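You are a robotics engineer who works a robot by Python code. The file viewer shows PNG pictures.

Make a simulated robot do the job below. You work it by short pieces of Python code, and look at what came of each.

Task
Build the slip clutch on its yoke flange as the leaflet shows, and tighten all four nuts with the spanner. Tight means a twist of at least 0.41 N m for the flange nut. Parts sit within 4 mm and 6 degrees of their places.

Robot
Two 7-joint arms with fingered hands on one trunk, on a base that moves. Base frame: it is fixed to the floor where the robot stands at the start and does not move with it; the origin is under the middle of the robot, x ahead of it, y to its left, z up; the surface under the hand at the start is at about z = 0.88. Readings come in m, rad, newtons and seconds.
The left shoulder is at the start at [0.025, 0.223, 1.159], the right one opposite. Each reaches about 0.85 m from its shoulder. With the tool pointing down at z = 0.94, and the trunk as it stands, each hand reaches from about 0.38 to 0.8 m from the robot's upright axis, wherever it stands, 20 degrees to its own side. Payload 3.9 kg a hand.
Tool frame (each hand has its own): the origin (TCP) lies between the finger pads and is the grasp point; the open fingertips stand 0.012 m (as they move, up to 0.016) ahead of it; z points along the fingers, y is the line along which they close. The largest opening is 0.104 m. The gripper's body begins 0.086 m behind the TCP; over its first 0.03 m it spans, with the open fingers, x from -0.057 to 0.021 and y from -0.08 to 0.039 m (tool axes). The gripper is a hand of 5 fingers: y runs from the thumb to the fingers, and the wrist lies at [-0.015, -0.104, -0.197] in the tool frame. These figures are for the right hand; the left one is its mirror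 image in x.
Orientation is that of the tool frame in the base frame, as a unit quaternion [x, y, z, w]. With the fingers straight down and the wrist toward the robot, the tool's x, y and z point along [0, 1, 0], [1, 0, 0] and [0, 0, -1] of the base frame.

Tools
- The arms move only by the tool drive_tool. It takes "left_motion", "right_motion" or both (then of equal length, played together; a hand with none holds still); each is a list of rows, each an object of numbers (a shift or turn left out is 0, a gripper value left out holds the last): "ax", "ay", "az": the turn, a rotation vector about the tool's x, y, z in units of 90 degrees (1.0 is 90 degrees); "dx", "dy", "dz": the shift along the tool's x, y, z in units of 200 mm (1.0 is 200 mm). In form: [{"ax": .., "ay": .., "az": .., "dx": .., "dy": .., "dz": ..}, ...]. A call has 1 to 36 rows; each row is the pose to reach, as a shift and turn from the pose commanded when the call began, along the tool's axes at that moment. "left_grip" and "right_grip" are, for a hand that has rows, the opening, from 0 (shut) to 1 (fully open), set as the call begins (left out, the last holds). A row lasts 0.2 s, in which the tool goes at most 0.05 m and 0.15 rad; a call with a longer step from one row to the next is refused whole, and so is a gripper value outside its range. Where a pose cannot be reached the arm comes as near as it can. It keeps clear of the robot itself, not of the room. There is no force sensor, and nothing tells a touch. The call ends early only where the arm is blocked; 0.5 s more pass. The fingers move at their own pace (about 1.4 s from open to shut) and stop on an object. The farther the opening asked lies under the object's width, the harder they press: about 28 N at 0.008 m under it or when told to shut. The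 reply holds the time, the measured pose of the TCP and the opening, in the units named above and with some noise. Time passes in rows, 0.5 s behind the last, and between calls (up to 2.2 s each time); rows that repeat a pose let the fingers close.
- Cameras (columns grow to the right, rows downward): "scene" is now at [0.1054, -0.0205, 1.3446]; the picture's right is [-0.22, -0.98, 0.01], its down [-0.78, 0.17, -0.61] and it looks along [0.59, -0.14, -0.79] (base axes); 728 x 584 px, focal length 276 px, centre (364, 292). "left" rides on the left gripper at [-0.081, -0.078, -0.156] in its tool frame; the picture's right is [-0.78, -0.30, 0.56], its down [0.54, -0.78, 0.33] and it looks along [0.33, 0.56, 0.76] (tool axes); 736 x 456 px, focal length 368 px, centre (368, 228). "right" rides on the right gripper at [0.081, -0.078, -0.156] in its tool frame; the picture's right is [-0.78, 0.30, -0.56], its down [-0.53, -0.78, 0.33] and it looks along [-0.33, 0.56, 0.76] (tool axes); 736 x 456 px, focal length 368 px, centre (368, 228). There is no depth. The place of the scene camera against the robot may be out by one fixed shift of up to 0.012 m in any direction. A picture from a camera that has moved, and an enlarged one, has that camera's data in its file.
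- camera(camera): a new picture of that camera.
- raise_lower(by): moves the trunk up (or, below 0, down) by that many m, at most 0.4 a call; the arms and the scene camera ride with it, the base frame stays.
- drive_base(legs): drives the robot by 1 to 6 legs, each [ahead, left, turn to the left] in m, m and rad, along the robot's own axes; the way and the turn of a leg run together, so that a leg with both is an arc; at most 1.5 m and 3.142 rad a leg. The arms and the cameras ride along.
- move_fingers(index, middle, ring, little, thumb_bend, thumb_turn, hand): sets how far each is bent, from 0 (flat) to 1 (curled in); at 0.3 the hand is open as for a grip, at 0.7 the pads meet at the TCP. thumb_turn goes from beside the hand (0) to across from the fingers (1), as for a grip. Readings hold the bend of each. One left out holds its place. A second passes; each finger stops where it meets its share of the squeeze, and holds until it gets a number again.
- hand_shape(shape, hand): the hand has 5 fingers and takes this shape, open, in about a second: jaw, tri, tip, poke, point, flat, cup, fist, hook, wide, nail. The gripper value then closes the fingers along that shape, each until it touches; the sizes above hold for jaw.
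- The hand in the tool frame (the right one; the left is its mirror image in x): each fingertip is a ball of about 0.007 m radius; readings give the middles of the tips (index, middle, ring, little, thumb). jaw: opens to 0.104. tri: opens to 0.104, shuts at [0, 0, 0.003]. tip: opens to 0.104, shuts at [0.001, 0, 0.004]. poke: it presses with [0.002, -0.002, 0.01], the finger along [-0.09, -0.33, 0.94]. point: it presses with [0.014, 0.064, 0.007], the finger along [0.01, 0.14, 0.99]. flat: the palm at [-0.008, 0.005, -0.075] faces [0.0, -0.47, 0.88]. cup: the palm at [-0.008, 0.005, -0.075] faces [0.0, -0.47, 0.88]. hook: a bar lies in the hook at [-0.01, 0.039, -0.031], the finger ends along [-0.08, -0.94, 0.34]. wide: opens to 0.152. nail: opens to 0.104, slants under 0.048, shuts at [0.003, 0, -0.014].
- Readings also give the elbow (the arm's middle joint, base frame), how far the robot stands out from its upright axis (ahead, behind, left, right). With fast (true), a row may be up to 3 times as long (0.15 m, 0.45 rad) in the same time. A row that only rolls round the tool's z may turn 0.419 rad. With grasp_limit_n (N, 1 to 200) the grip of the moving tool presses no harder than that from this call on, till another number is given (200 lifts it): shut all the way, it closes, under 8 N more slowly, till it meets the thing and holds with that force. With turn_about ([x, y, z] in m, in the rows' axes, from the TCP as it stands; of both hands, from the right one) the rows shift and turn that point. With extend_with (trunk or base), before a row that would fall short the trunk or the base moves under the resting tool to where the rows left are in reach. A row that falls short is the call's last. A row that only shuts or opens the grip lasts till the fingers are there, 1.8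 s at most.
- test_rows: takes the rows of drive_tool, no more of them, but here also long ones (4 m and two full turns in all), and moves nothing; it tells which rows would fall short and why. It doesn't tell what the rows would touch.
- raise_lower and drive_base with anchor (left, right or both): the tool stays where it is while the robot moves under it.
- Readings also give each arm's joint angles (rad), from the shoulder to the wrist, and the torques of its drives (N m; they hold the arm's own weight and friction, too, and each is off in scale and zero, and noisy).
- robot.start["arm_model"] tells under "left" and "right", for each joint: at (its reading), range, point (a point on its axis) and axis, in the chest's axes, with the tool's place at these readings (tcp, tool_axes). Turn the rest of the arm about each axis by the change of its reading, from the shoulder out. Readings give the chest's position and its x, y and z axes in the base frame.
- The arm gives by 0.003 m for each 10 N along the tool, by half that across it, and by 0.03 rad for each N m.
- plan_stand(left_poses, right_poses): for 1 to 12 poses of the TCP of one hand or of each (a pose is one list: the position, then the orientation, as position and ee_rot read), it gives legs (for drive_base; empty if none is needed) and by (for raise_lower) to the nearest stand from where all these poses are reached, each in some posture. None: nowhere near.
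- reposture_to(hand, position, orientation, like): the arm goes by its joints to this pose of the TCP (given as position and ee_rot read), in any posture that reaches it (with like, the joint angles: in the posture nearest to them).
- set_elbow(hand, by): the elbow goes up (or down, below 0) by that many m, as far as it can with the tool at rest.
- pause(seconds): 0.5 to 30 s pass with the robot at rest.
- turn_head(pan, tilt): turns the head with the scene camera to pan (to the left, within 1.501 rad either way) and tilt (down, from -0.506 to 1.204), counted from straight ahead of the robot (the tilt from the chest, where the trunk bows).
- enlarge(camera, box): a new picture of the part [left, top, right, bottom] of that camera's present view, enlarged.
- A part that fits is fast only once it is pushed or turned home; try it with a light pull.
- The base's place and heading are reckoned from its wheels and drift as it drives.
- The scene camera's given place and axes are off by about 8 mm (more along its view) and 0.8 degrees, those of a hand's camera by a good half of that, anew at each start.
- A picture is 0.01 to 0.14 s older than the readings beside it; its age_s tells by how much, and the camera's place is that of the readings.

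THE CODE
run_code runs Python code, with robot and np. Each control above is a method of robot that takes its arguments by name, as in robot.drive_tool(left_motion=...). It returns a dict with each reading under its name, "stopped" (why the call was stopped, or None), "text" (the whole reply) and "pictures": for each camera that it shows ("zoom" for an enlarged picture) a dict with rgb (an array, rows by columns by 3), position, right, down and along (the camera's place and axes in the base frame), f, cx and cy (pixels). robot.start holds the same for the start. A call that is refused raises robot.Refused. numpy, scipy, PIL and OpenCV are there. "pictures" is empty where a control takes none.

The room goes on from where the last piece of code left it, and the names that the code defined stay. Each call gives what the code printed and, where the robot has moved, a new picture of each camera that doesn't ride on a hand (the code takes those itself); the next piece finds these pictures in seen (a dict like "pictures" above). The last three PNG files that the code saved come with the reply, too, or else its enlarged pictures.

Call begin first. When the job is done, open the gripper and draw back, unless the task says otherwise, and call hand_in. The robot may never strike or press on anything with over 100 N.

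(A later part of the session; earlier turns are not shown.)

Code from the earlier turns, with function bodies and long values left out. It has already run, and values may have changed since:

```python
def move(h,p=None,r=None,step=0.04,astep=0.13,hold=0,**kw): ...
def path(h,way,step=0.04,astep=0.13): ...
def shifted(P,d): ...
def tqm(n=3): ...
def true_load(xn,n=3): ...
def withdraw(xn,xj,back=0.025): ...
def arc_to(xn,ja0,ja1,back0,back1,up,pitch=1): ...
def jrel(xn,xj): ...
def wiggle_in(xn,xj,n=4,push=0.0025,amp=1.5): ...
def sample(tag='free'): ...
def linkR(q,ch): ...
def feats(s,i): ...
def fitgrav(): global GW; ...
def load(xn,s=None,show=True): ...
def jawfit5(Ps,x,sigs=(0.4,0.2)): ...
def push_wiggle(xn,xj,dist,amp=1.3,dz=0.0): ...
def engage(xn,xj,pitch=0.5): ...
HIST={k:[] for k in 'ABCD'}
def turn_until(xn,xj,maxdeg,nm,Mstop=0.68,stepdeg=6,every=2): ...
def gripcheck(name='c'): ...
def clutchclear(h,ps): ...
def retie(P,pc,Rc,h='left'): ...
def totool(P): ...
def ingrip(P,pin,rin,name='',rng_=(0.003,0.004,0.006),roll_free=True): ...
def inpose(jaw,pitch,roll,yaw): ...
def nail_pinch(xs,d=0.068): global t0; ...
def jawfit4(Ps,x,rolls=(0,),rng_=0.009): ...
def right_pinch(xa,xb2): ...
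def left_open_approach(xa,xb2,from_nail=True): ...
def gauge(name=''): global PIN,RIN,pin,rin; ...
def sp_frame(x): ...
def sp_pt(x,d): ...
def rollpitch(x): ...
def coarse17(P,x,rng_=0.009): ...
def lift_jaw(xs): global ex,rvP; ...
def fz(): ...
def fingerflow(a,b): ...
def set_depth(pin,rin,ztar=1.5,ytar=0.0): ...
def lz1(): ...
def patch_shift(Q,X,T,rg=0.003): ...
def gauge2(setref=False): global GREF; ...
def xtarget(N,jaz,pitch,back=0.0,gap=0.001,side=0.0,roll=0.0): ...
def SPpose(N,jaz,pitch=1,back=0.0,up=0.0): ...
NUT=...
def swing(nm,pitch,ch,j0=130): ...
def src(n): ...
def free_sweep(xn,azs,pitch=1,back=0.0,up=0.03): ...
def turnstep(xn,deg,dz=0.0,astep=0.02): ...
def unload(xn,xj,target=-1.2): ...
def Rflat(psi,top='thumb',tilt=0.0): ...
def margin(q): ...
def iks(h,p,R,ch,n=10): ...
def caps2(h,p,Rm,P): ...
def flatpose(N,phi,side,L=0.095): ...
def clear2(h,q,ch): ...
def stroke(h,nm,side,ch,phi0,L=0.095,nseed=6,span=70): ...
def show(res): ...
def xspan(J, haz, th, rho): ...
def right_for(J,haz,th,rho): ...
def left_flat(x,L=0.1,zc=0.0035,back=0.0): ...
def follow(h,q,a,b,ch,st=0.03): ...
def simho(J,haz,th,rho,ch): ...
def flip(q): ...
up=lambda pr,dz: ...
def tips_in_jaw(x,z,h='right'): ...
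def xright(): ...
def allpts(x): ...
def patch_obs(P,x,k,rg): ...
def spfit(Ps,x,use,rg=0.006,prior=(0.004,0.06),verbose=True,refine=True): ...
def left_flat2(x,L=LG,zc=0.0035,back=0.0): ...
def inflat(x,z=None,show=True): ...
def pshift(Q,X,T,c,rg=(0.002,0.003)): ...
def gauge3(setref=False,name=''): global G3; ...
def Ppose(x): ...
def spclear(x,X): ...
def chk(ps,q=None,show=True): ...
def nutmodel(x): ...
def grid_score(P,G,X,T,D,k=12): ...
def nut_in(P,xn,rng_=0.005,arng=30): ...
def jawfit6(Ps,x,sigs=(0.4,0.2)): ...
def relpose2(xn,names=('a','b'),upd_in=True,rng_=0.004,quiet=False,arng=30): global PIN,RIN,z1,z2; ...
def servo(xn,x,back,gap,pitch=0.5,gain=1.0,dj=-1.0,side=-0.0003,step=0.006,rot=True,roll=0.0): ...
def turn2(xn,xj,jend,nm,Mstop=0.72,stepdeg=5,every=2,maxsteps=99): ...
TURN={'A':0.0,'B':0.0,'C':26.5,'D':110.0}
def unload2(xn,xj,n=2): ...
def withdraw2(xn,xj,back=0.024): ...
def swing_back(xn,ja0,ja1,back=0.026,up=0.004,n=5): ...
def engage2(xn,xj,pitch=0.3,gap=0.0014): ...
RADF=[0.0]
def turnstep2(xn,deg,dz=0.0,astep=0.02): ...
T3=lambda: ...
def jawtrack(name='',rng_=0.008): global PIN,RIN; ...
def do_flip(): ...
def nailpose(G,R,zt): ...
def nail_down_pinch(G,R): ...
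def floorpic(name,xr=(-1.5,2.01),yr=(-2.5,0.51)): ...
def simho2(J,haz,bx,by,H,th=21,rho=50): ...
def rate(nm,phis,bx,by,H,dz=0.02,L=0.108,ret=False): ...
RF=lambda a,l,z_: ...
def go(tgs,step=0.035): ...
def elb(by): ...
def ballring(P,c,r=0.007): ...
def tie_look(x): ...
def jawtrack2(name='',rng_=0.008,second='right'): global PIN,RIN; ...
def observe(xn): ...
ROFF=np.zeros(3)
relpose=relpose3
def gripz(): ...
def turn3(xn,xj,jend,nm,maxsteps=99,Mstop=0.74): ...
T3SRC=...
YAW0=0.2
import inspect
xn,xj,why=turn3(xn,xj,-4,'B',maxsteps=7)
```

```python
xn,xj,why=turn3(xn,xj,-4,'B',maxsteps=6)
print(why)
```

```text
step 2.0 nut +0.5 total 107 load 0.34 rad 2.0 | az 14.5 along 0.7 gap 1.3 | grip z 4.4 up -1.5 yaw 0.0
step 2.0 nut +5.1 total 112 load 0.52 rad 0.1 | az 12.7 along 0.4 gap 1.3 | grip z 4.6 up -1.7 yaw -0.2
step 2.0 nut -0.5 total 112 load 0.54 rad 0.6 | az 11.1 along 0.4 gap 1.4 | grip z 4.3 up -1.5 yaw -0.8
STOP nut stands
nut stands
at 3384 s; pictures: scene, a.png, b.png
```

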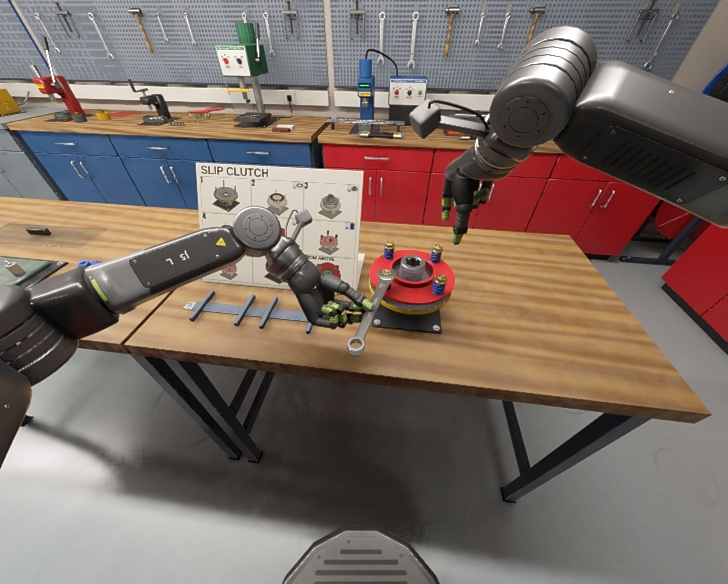

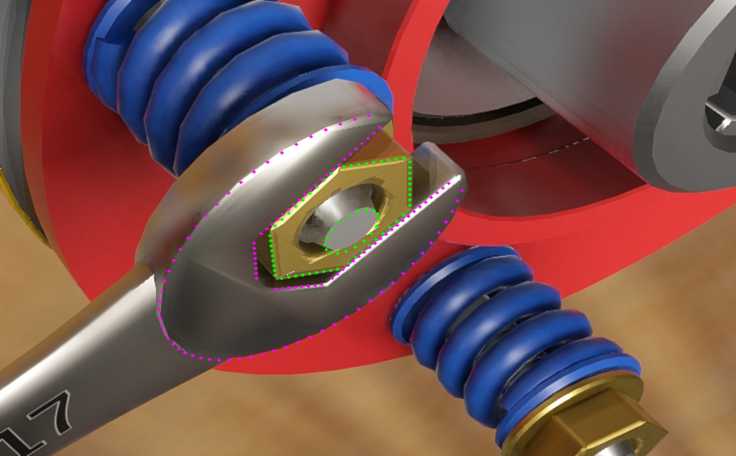

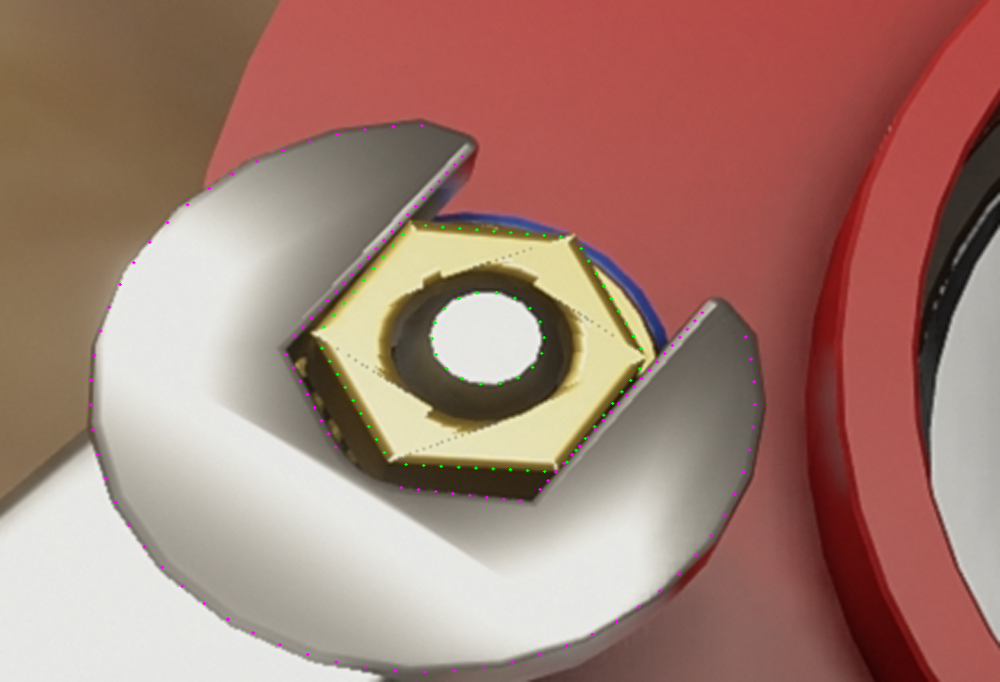

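```python
def loadavg(xn,n=5):
    Ms=[]
    for i in range(n):
        s=robot.pause(seconds=0.5); Ms.append(load(xn,s=s,show=False)[0])
    return np.array(Ms)
try:
    m=loadavg(xn); print(m.round(2), m.mean())
except Exception as e:
    print('err',e)
print(gripz())
```

```text
err 'q'
(np.float64(4.263363001380057), np.float64(-1.4514980181178365), np.float64(-0.7779181471219067))
at 3384 s; pictures: scene
```

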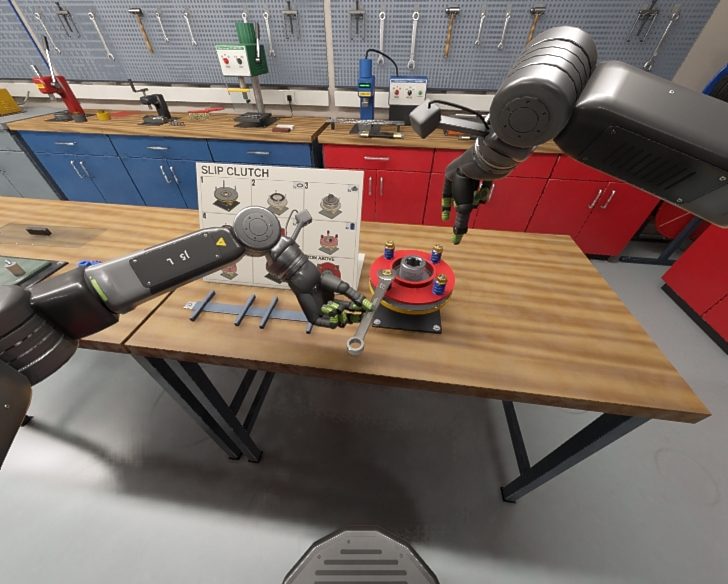

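```python
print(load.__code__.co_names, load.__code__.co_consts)
def loadavg(xn,n=5):
    Ms=[]
    for i in range(n):
        robot.pause(seconds=0.5); Ms.append(load(xn,show=False)[0])
    return np.array(Ms)
m=loadavg(xn); print(m.round(2), m.mean())
```

```text
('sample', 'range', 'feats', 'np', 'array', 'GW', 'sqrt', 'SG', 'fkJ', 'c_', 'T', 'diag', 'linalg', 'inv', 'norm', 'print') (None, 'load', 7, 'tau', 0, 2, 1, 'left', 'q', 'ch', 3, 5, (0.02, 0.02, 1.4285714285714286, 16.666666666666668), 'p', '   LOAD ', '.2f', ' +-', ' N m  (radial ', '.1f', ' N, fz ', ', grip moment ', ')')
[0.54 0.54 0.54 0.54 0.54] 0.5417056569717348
at 3387 s; pictures: scene
```

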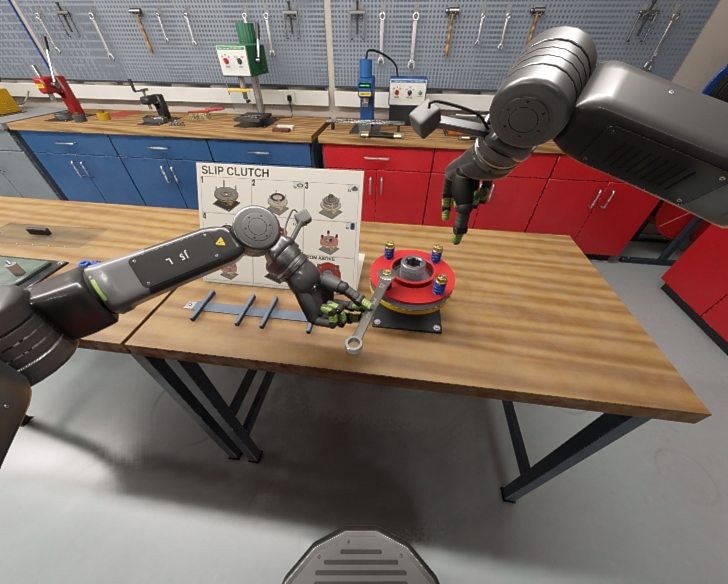

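```python
def creep(xn,xj,nm,n=8,s=1.5,jend=-4,Mstop=0.74):
    why=None; hist=[]
    for k in range(n):
        ja=(np.degrees(xj[3])+90)%360-90
        if ja<=jend+0.5: why='end'; break
        turnstep2(xn,-s)
        M,rad=load(xn,show=False); RADF[0]=rad; c0=xn[3]
        xn,xj=relpose(xn+[0,0,0,-np.radians(s*0.7),0,0],arng=6,quiet=True); xn[3]%=np.radians(60); dc=(np.degrees(c0-xn[3])+30)%60-30; TURN[nm]+=dc; xn[2]-=0.0015*dc/360
        d=jrel(xn,xj); gz,pit,yaw=gripz(); gap=(xj[2]+0.0015-xn[2])*1000; HIST[nm].append((round(TURN[nm],1),round(float(M),2)))
        ja2=(np.degrees(xj[3])+90)%360-90
        print(f'step {s:.1f} nut {dc:+.1f} total {TURN[nm]:.1f} load {M:.2f} rad {rad:.1f} | az {ja2:.1f} ({ja2-ja:+.1f}) along {d[0]*1000:.1f} gap {gap:.1f} | grip z {gz:.1f} up {pit:.1f} yaw {yaw:.1f}')
        if M>Mstop: why='load'
        if yaw<YAW0-1.35: why='yaw'
        if gz>5.5 or abs(pit)>7: why='grip'
        if d[0]<-0.0025 or gap>3.8: why='jaw'
        if why: print('STOP',why); break
    return xn,xj,why
xn,xj,why=creep(xn,xj,'B',n=4)
```

```text
step 1.5 nut +3.3 total 114.9 load 0.39 rad 2.1 | az 8.4 (-2.8) along 0.7 gap 1.3 | grip z 4.3 up -1.8 yaw 0.8
step 1.5 nut +1.7 total 116.6 load 0.35 rad 2.1 | az 7.6 (-0.8) along 0.8 gap 1.3 | grip z 3.6 up -1.8 yaw -0.1
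step 1.5 nut -0.6 total 116.0 load 0.40 rad 1.1 | az 6.1 (-1.5) along 0.8 gap 1.3 | grip z 3.8 up -1.6 yaw 0.1
step 1.5 nut +3.4 total 119.5 load 0.42 rad 0.7 | az 4.3 (-1.8) along 0.8 gap 1.3 | grip z 4.2 up -1.8 yaw 0.2
at 3390 s; pictures: scene, a.png, b.png
```

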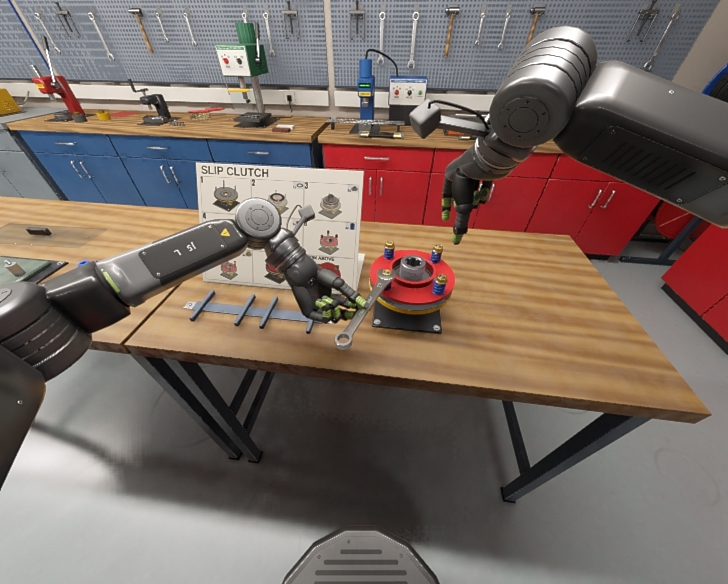

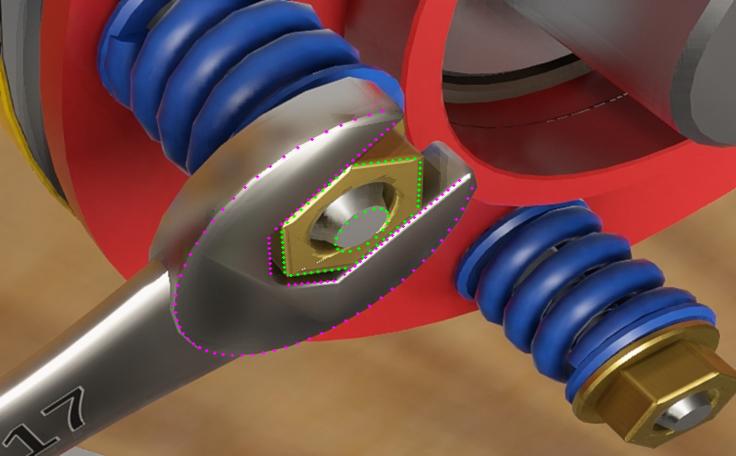

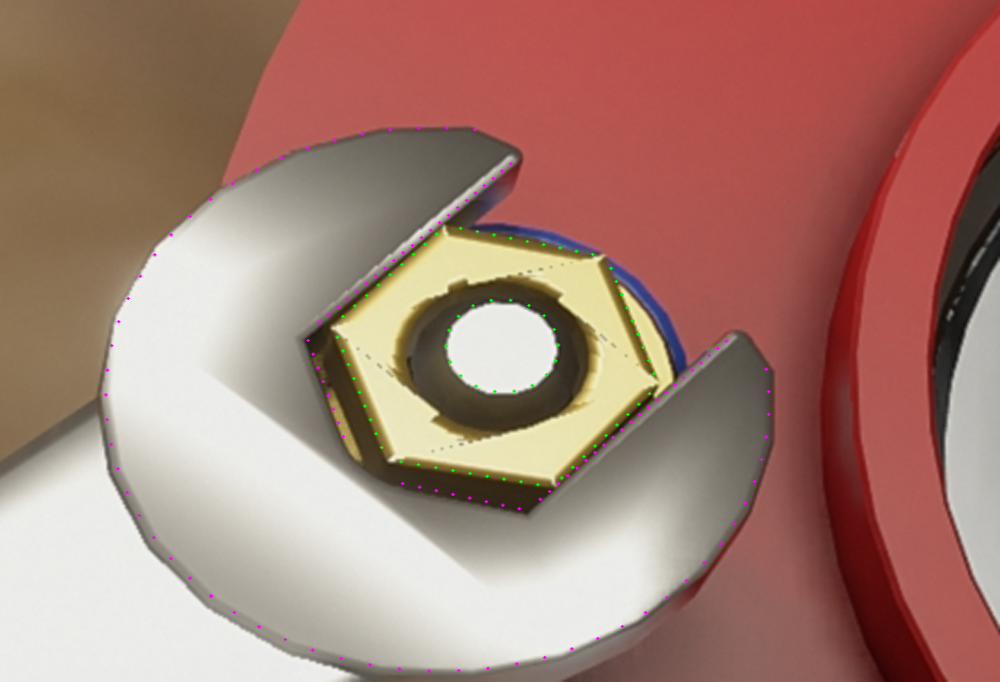

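```python
for ja in [4,0,-4,-8,-12]:
    ps=[SPpose(xn,ja,0,0,0)]
    print(ja,end=' '); 
    try: chk(ps)
    except Exception as e: print('err',e)
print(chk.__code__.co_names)
```

```text
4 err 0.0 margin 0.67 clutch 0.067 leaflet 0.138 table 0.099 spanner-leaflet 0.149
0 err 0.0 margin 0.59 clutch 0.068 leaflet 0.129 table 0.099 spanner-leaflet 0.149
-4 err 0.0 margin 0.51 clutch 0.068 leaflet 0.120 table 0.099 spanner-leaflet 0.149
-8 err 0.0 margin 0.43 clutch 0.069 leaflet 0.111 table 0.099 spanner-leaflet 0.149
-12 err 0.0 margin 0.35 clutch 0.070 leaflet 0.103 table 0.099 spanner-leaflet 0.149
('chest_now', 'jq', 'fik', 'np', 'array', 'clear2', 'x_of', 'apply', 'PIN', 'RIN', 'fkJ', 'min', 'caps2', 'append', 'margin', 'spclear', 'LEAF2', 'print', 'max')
at 3390 s; pictures: none, as the robot has not moved
```

```python
xn,xj,why=creep(xn,xj,'B',n=4,jend=-12)
```

```text
step 1.5 nut +1.3 total 120.8 load 0.43 rad 2.3 | az 2.5 (-1.7) along 0.8 gap 1.3 | grip z 4.5 up -2.1 yaw 0.7
step 1.5 nut +0.1 total 120.9 load 0.85 rad 0.7 | az 2.4 (-0.2) along 0.6 gap 1.3 | grip z 3.8 up -1.8 yaw -0.7
STOP load
at 3391 s; pictures: scene, a.png, b.png
```

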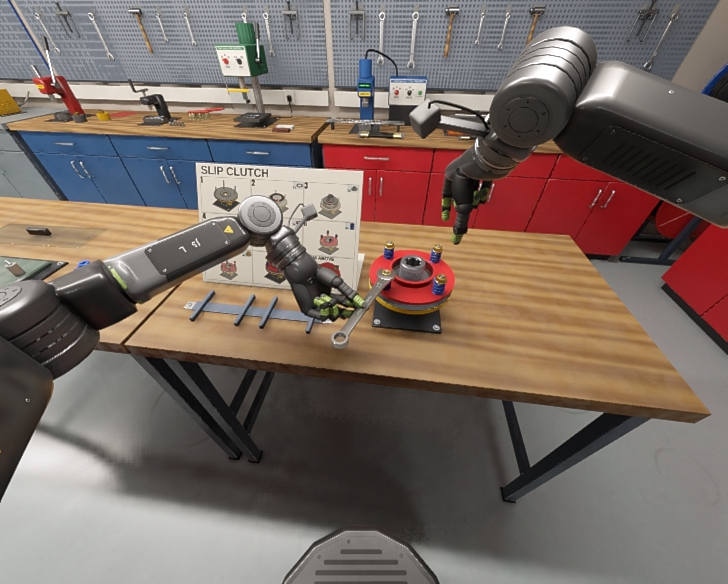

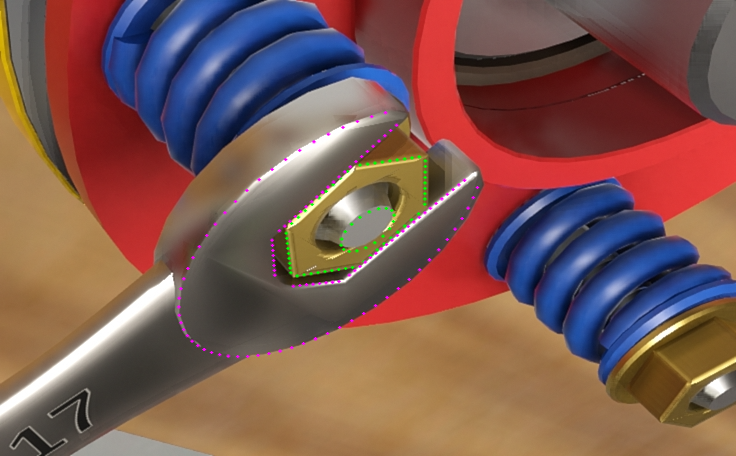

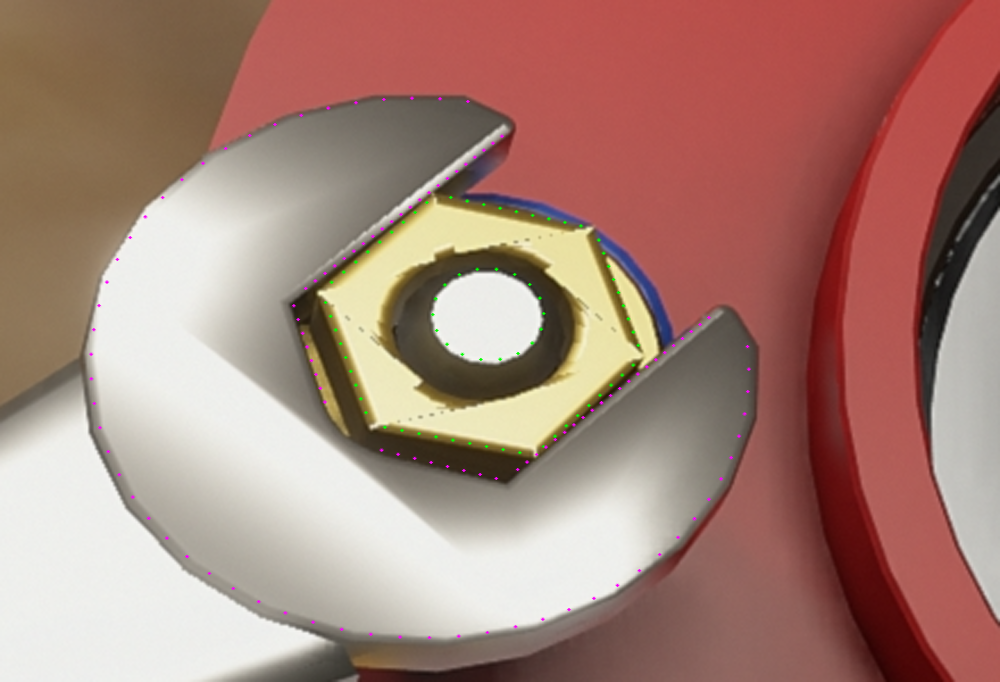

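```python
xn,xj=unload2(xn,xj)
print(load(xn), gripz(), jrel(xn,xj))
```

```text
unload: M 0.40
  unload: M 0.26
  unload: M 0.07
corner 5.5 (-0.3; 0.60 0.78; d [-0.3  0.   0.2]) | jaw az 3.5 mis -2.0 along 0.7 side 0.1 gap 1.3 pitch 0.1 roll -0.5 sc [0.62 0.67]
  in hand: jaw [-109.4   -2.4    1.8] grip y -2.5 z 3.7 | jaw up -1.5 roll -6.3 yaw 1.5
   LOAD 0.07 +-0.07 N m  (radial 1.6 N, fz 0.3, grip moment 0.05)
(np.float64(0.07014947662438265), np.float64(1.615438126003157)) (np.float64(3.719491135479154), np.float64(-1.494494221286169), np.float64(1.503673678005485)) [ 0.0007  0.0001 -0.0002]
at 3394 s; pictures: scene, 5249_zoom.png, 5251_zoom.png
```

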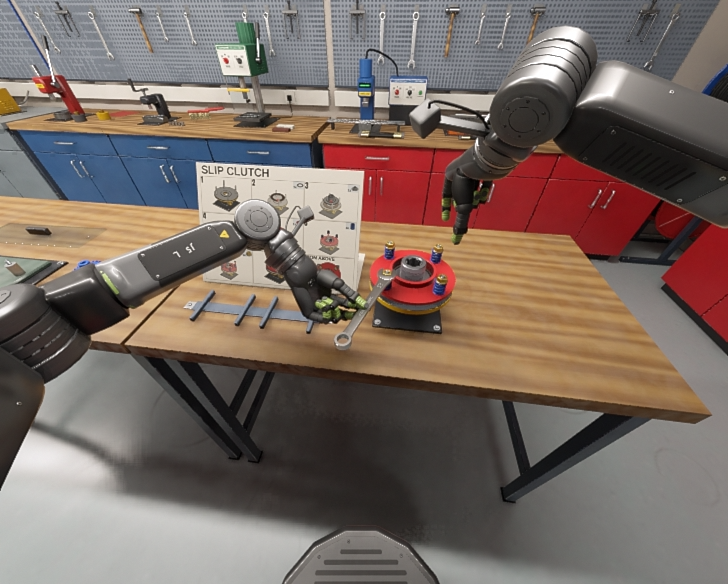

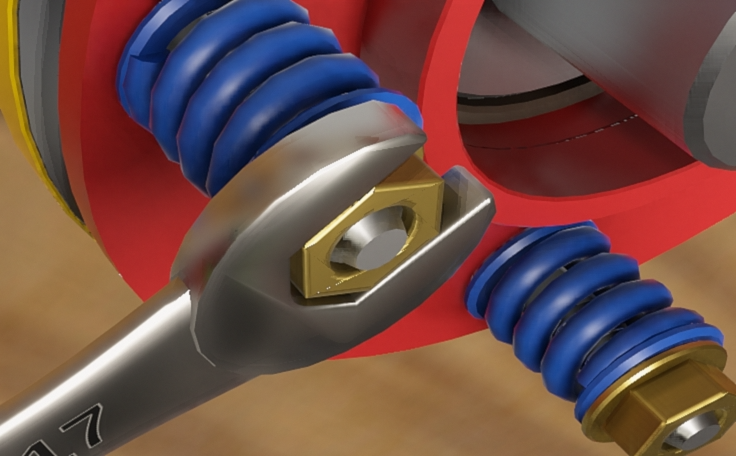

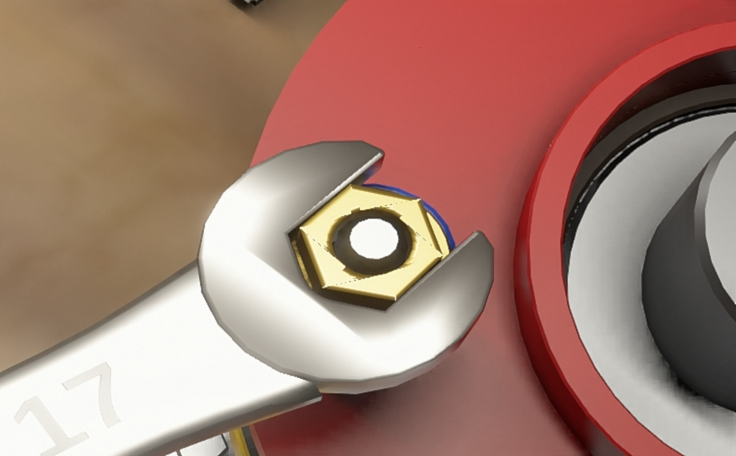

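```python
r=withdraw2(xn,xj); print(r)
NUT['B']=xn.copy(); print(NUT, gripz())
```

```text
LOAD 0.06 +-0.07 N m  (radial -1.4 N, fz 0.1, grip moment -0.01)
  SLIP letters along 0.07 out 0.13 | 17 along -0.68 out 2.73 | at grip out -0.64 | sc 0.48 0.67 tips y [ 4.6  5.  -8.4] t 3395.4
True
{'A': array([ 0.5019, -0.1862,  1.0271,  0.789 ,  0.    ,  0.    ]), 'B': array([ 0.3929, -0.2003,  1.0271,  0.0957,  0.    ,  0.    ]), 'C': array([ 0.407 , -0.3099,  1.0276,  0.7723,  0.    ,  0.    ]), 'D': array([ 0.5161, -0.2954,  1.0271,  0.7016,  0.    ,  0.    ])} (np.float64(3.719491135479154), np.float64(-1.494494221286169), np.float64(1.503673678005485))
at 3395 s; pictures: scene, 5255_zoom.png
```

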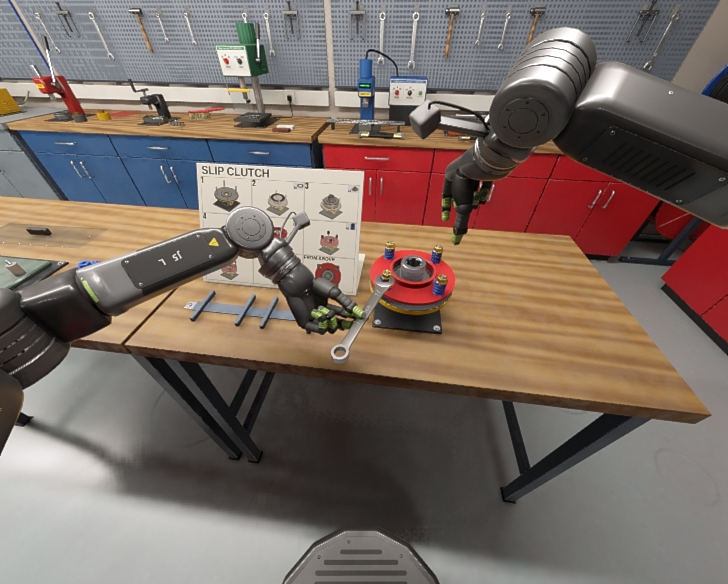

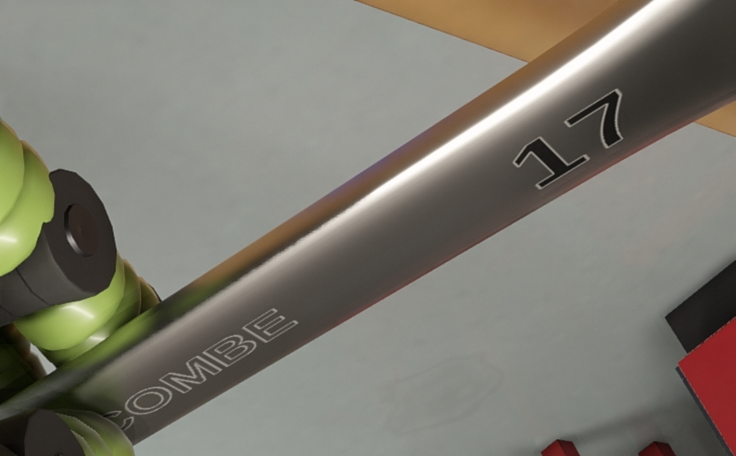

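```python
xc_=NUT['C'].copy()
for ja in [80,75,70,60,44,30,15,6,2,-2,-6]:
    print(ja,end=' '); chk([SPpose(xc_,ja,0,0,0)])
print('back')
for ja in [70,44,6,0]:
    print(ja,end=' '); chk([SPpose(xc_,ja,0,0.026,0.003)])
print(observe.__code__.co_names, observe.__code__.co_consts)
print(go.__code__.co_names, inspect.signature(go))
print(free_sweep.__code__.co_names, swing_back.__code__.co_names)
```

```text
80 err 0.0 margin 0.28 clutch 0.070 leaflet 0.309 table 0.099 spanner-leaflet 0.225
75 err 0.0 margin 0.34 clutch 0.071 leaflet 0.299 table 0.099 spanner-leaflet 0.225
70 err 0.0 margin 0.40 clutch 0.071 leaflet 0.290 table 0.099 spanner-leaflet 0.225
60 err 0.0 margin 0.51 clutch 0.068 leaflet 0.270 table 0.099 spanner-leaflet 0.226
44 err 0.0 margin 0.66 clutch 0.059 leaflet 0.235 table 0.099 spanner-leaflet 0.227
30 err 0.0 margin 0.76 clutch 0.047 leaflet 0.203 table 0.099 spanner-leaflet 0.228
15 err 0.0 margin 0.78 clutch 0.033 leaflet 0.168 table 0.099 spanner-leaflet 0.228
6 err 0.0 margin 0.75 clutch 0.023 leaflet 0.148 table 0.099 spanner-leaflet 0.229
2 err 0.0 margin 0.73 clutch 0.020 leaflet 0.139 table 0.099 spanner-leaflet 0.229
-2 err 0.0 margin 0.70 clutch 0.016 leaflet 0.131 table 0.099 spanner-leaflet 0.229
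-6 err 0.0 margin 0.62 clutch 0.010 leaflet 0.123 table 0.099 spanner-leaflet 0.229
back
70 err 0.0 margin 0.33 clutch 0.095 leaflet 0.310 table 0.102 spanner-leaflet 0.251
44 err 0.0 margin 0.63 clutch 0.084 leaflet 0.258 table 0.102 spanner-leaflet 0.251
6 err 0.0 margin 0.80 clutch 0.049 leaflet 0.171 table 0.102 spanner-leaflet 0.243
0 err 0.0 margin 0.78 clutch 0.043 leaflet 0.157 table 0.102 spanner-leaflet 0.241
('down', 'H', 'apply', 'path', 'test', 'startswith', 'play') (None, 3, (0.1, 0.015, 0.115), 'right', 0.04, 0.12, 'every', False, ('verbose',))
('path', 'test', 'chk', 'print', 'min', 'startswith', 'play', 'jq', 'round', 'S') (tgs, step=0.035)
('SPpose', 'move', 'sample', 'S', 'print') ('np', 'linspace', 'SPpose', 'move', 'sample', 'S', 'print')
at 3395 s; pictures: none, as the robot has not moved
```

```python
xb=NUT['B'].copy(); xn=NUT['C'].copy()
observe(xn); 
try: print('ROFF',ROFF)
except Exception as e: print(e)
tg=[SPpose(xb,3.5,0,0.03,0.02),SPpose((xb+xn)/2,24,0,0.04,0.02),SPpose(xn,44,0,0.03,0.02)]
ps=path('left',tg,0.03,0.1) if False else None
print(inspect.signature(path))
go(tg)
print(gauge3())
```

```text
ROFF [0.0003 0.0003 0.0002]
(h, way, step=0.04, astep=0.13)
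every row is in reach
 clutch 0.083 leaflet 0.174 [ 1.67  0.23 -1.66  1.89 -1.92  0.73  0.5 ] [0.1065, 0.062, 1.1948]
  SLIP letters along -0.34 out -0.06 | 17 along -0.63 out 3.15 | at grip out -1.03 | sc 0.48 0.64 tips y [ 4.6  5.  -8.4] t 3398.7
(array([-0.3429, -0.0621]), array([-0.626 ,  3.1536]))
at 3399 s; pictures: scene, 5261_zoom.png
```

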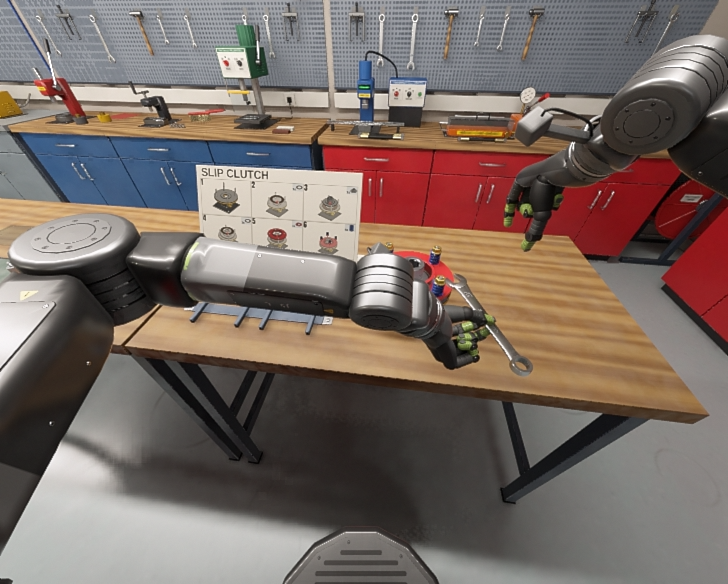

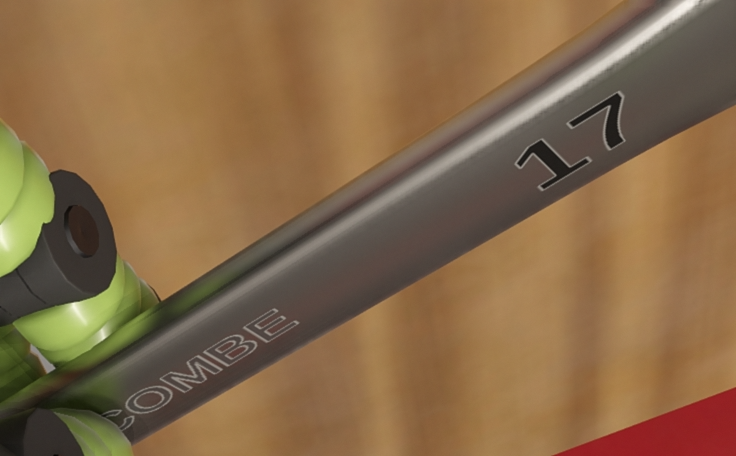

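```python
ROFF[:]=0
free_sweep(xn,[44,52,60,68,60,52,44,36,28,20,13,6,13,20,28,36,44],pitch=0,up=0.016,back=0.012)
fitgrav()
move('left',*SPpose(xn,44,0,0.024,0.016)) if False else None
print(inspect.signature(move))
print(gauge3())
```

```text
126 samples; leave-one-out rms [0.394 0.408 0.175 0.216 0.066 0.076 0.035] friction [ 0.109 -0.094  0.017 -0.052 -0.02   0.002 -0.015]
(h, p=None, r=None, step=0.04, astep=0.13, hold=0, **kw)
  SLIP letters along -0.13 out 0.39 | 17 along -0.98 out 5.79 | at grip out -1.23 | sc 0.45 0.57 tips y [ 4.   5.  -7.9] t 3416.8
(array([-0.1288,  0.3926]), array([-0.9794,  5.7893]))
at 3417 s; pictures: scene, 5280_zoom.png
```

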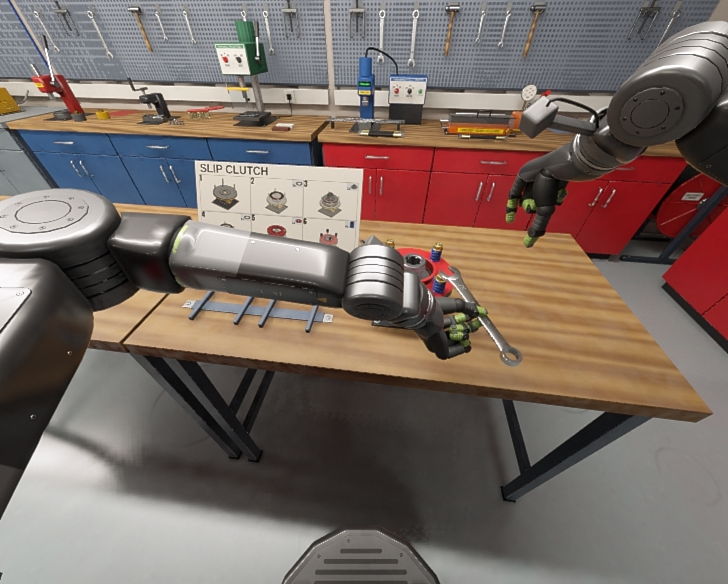

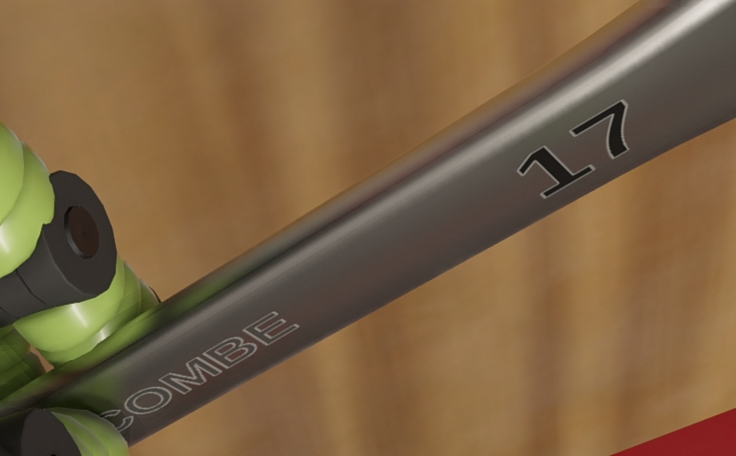

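```python
move('left',*SPpose(xn,44,0,0.026,0.014))
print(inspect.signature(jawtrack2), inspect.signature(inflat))
xn,xj=relpose(xn,arng=6,rng_=0.006)
```

```text
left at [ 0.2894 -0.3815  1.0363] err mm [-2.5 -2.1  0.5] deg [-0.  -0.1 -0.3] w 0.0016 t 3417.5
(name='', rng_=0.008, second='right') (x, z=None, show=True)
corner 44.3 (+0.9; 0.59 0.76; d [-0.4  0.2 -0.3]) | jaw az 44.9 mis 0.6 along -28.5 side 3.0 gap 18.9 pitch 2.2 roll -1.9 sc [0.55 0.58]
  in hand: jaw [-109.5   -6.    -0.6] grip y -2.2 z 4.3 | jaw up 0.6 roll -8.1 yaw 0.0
at 3417 s; pictures: scene, a.png, b.png
```

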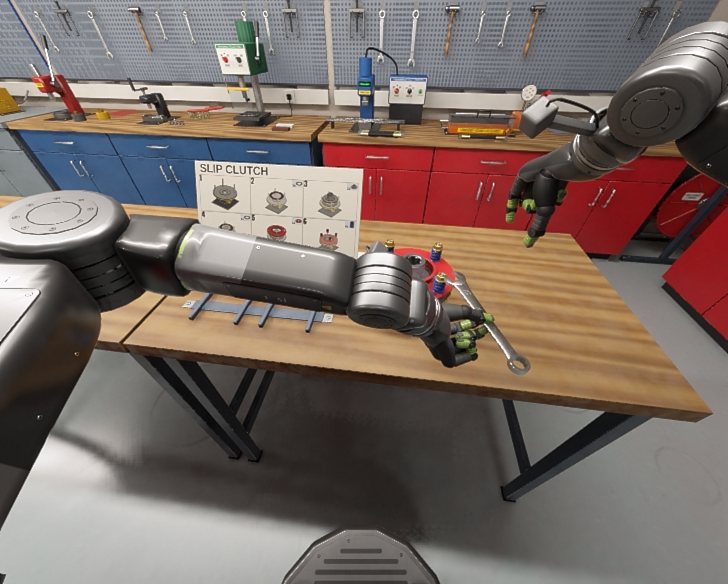

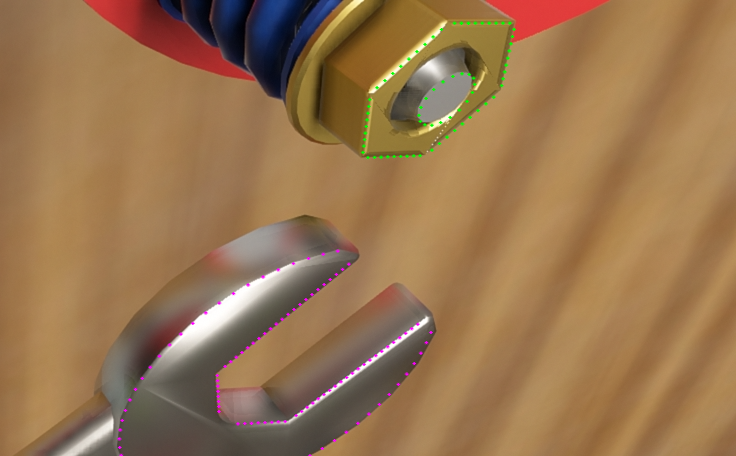

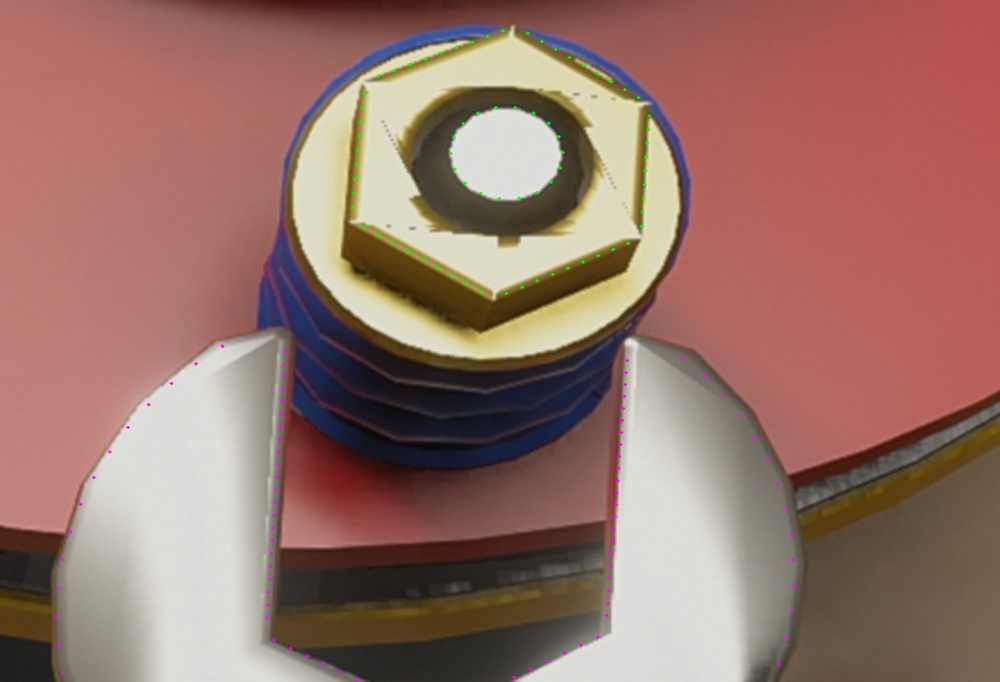

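```python
move('left',*SPpose(xn,44.3,0,0.024,0.008))
xn,xj=relpose(xn,arng=6)
r=engage2(xn,xj); print(r)
```

```text
left at [ 0.2915 -0.3791  1.031 ] err mm [-1.7 -0.8  0.7] deg [-0.3 -0.1 -0.2] w 0.0015 t 3418.7
corner 44.7 (+1.4; 0.58 0.78; d [ 0.1  0.6 -0.7]) | jaw az 44.5 mis -0.2 along -26.4 side 0.3 gap 9.7 pitch 0.3 roll -0.1 sc [0.6  0.57]
  in hand: jaw [-109.3   -6.7   -1.5] grip y -2.3 z 4.5 | jaw up 0.9 roll -7.9 yaw -0.5
corner 44.5 (+1.3; 0.58 0.79; d [-0.   1.2 -1.4]) | jaw az 43.8 mis -0.8 along -19.5 side 0.7 gap 1.5 pitch -0.3 roll 0.1 sc [0.64 0.66]
  in hand: jaw [-109.3   -6.5   -1.2] grip y -2.2 z 4.2 | jaw up 0.9 roll -7.9 yaw -0.2
corner 44.6 (+1.3; 0.58 0.78; d [-0.5  0.6 -0.7]) | jaw az 43.8 mis -0.8 along -18.4 side 0.2 gap 0.9 pitch -0.3 roll 0.1 sc [0.63 0.63]
  in hand: jaw [-109.3   -6.7   -1.6] grip y -2.5 z 3.9 | jaw up 0.9 roll -7.9 yaw -0.3
corner 44.0 (+1.2; 0.60 0.77; d [-0.1  1.8 -2.1]) | jaw az 43.7 mis -0.3 along -13.2 side -0.1 gap 1.5 pitch -0.4 roll -0.0 sc [0.64 0.63]
  in hand: jaw [-109.3   -6.4   -1.5] grip y -2.2 z 4.2 | jaw up 0.8 roll -8.1 yaw -0.4
   LOAD 0.10 +-0.11 N m  (radial 0.1 N, fz -0.5, grip moment 0.03)
corner 44.1 (+0.9; 0.60 0.76; d [ 0.3  0.4 -0.5]) | jaw az 43.8 mis -0.3 along -5.9 side -0.1 gap 1.3 pitch -0.3 roll -0.5 sc [0.66 0.63]
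  in hand: jaw [-109.4   -6.4   -1.5] grip y -2.2 z 4.3 | jaw up 0.8 roll -8.4 yaw -0.4
   LOAD 0.09 +-0.11 N m  (radial 0.1 N, fz -0.3, grip moment 0.05)
corner 44.2 (+0.1; 0.64 0.74; d [-1.1  1.2 -1.3]) | jaw az 43.8 mis -0.4 along 0.7 side 0.3 gap 1.6 pitch -0.3 roll -0.1 sc [0.66 0.63]
  in hand: jaw [-109.3   -6.8   -1.2] grip y -2.2 z 4.3 | jaw up 1.0 roll -8.2 yaw -0.3
   LOAD 0.02 +-0.10 N m  (radial 0.2 N, fz 0.1, grip moment 0.03)
(array([ 0.407 , -0.3099,  1.0276,  0.7713,  0.    ,  0.    ]), array([ 0.4073, -0.3091,  1.0277,  0.764 , -0.0035,  0.0044]), np.True_)
at 3427 s; pictures: scene, a.png, b.png
```

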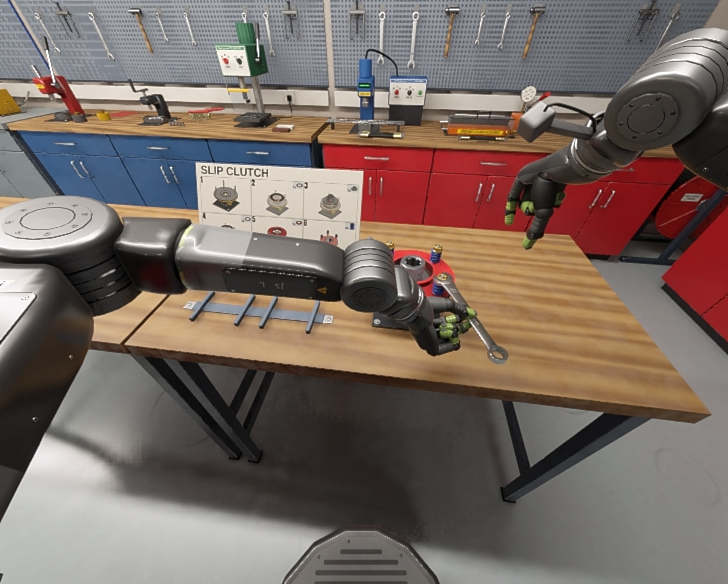

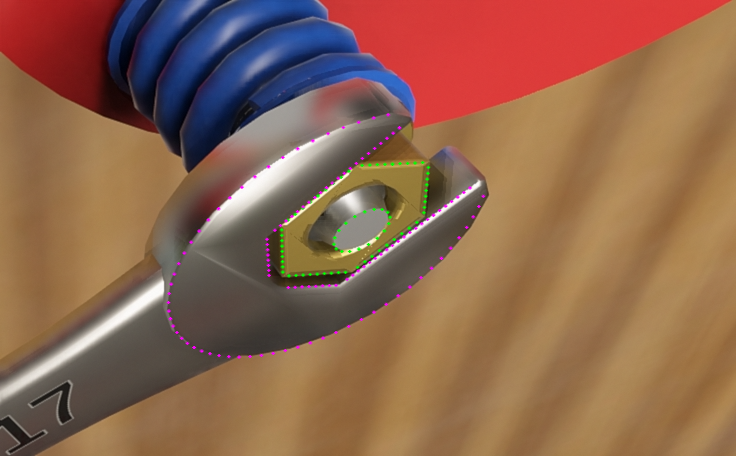

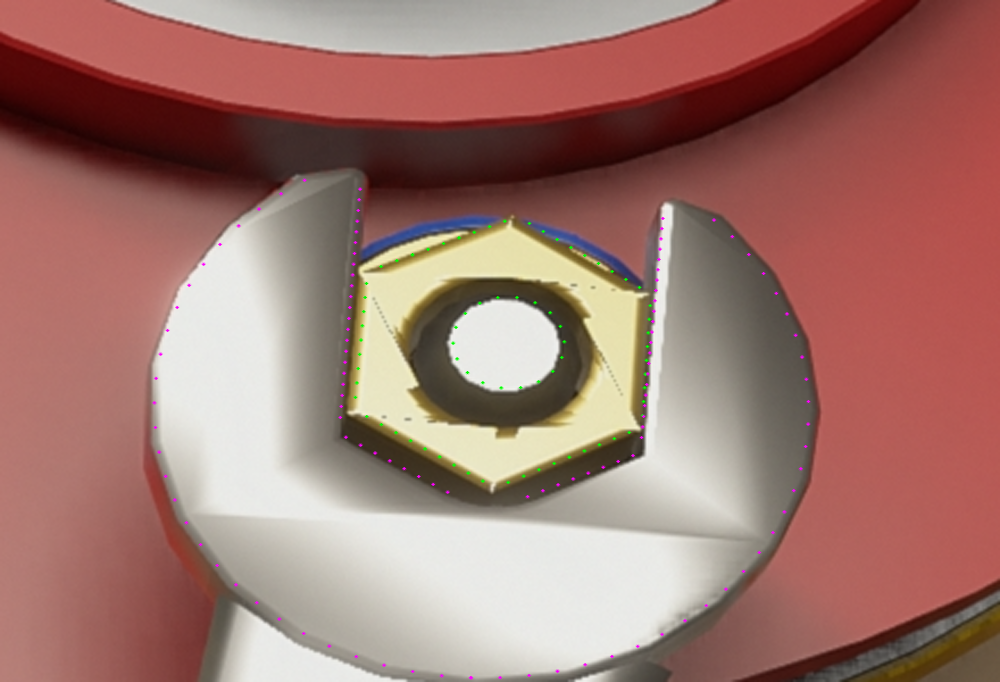

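```python
xn,xj,_=r
HIST.setdefault('C',[]); YAW0=-1.5
xn,xj,why=turn3(xn,xj,6,'C',maxsteps=4); print(why)
```

```text
step 4.0 nut +2.1 total 29 load 0.35 rad -1.0 | az 40.7 along 0.9 gap 1.4 | grip z 4.4 up 1.1 yaw -1.4
step 4.0 nut +4.8 total 33 load 0.32 rad 0.1 | az 36.3 along 0.9 gap 1.4 | grip z 4.7 up 0.7 yaw -1.1
step 4.0 nut +0.9 total 34 load 0.36 rad 1.3 | az 32.3 along 0.8 gap 1.2 | grip z 4.6 up 1.1 yaw -0.9
step 4.0 nut +4.7 total 39 load 0.28 rad 0.8 | az 28.8 along 1.0 gap 1.4 | grip z 4.3 up 1.1 yaw -1.6
None
at 3431 s; pictures: scene, a.png, b.png
```

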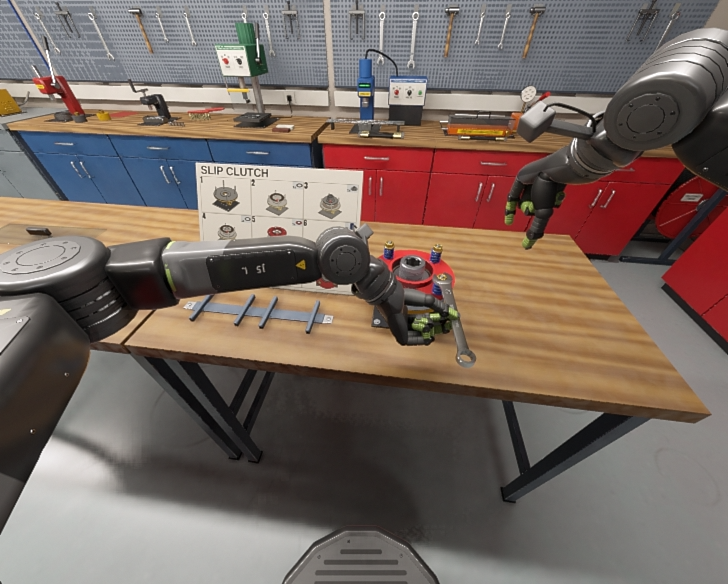

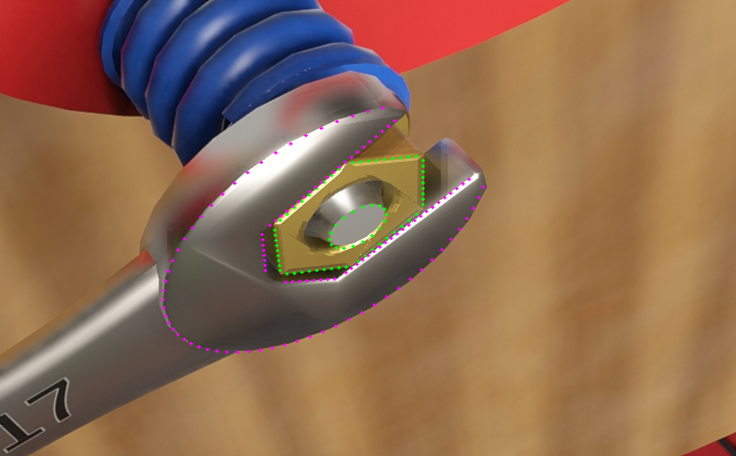

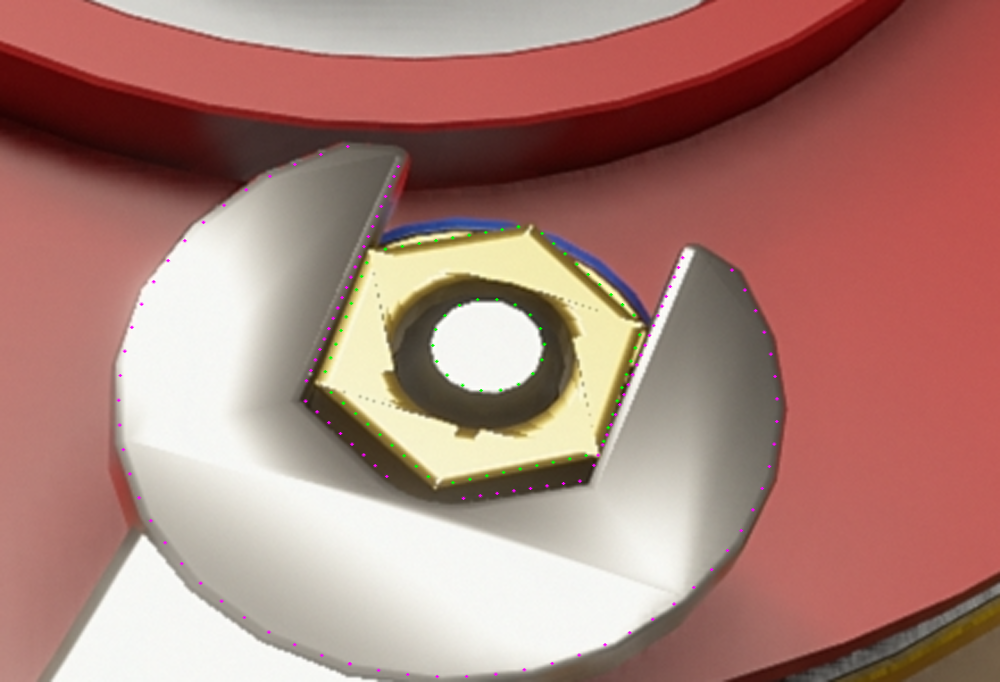

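```python
YAW0=-1.3
xn,xj,why=turn3(xn,xj,7,'C'); print(why)
```

```text
step 4.0 nut +3.0 total 42 load 0.36 rad 1.2 | az 24.2 along 0.8 gap 1.4 | grip z 4.9 up 0.7 yaw -1.2
step 4.0 nut +4.2 total 46 load 0.25 rad 0.4 | az 20.7 along 1.1 gap 1.5 | grip z 4.4 up 0.8 yaw -1.7
step 4.0 nut +5.2 total 51 load 0.31 rad -1.4 | az 16.4 along 0.9 gap 1.3 | grip z 4.8 up 1.2 yaw -1.1
step 2.0 nut +1.9 total 53 load 0.31 rad 0.8 | az 14.4 along 0.9 gap 1.3 | grip z 4.7 up 0.9 yaw -1.0
step 2.0 nut +2.0 total 55 load 0.27 rad 0.9 | az 12.4 along 0.9 gap 1.3 | grip z 5.1 up 0.7 yaw -1.1
step 2.0 nut +2.1 total 57 load 0.30 rad 0.9 | az 10.2 along 0.9 gap 1.3 | grip z 4.8 up 0.4 yaw -0.9
step 2.0 nut +1.8 total 59 load 0.30 rad 0.7 | az 8.5 along 0.9 gap 1.3 | grip z 4.7 up 1.1 yaw -1.3
step 1.5 nut +1.6 total 61 load 0.39 rad -0.3 | az 7.1 along 0.9 gap 1.3 | grip z 4.3 up 0.9 yaw -1.4
None
at 3438 s; pictures: scene, a.png, b.png
```

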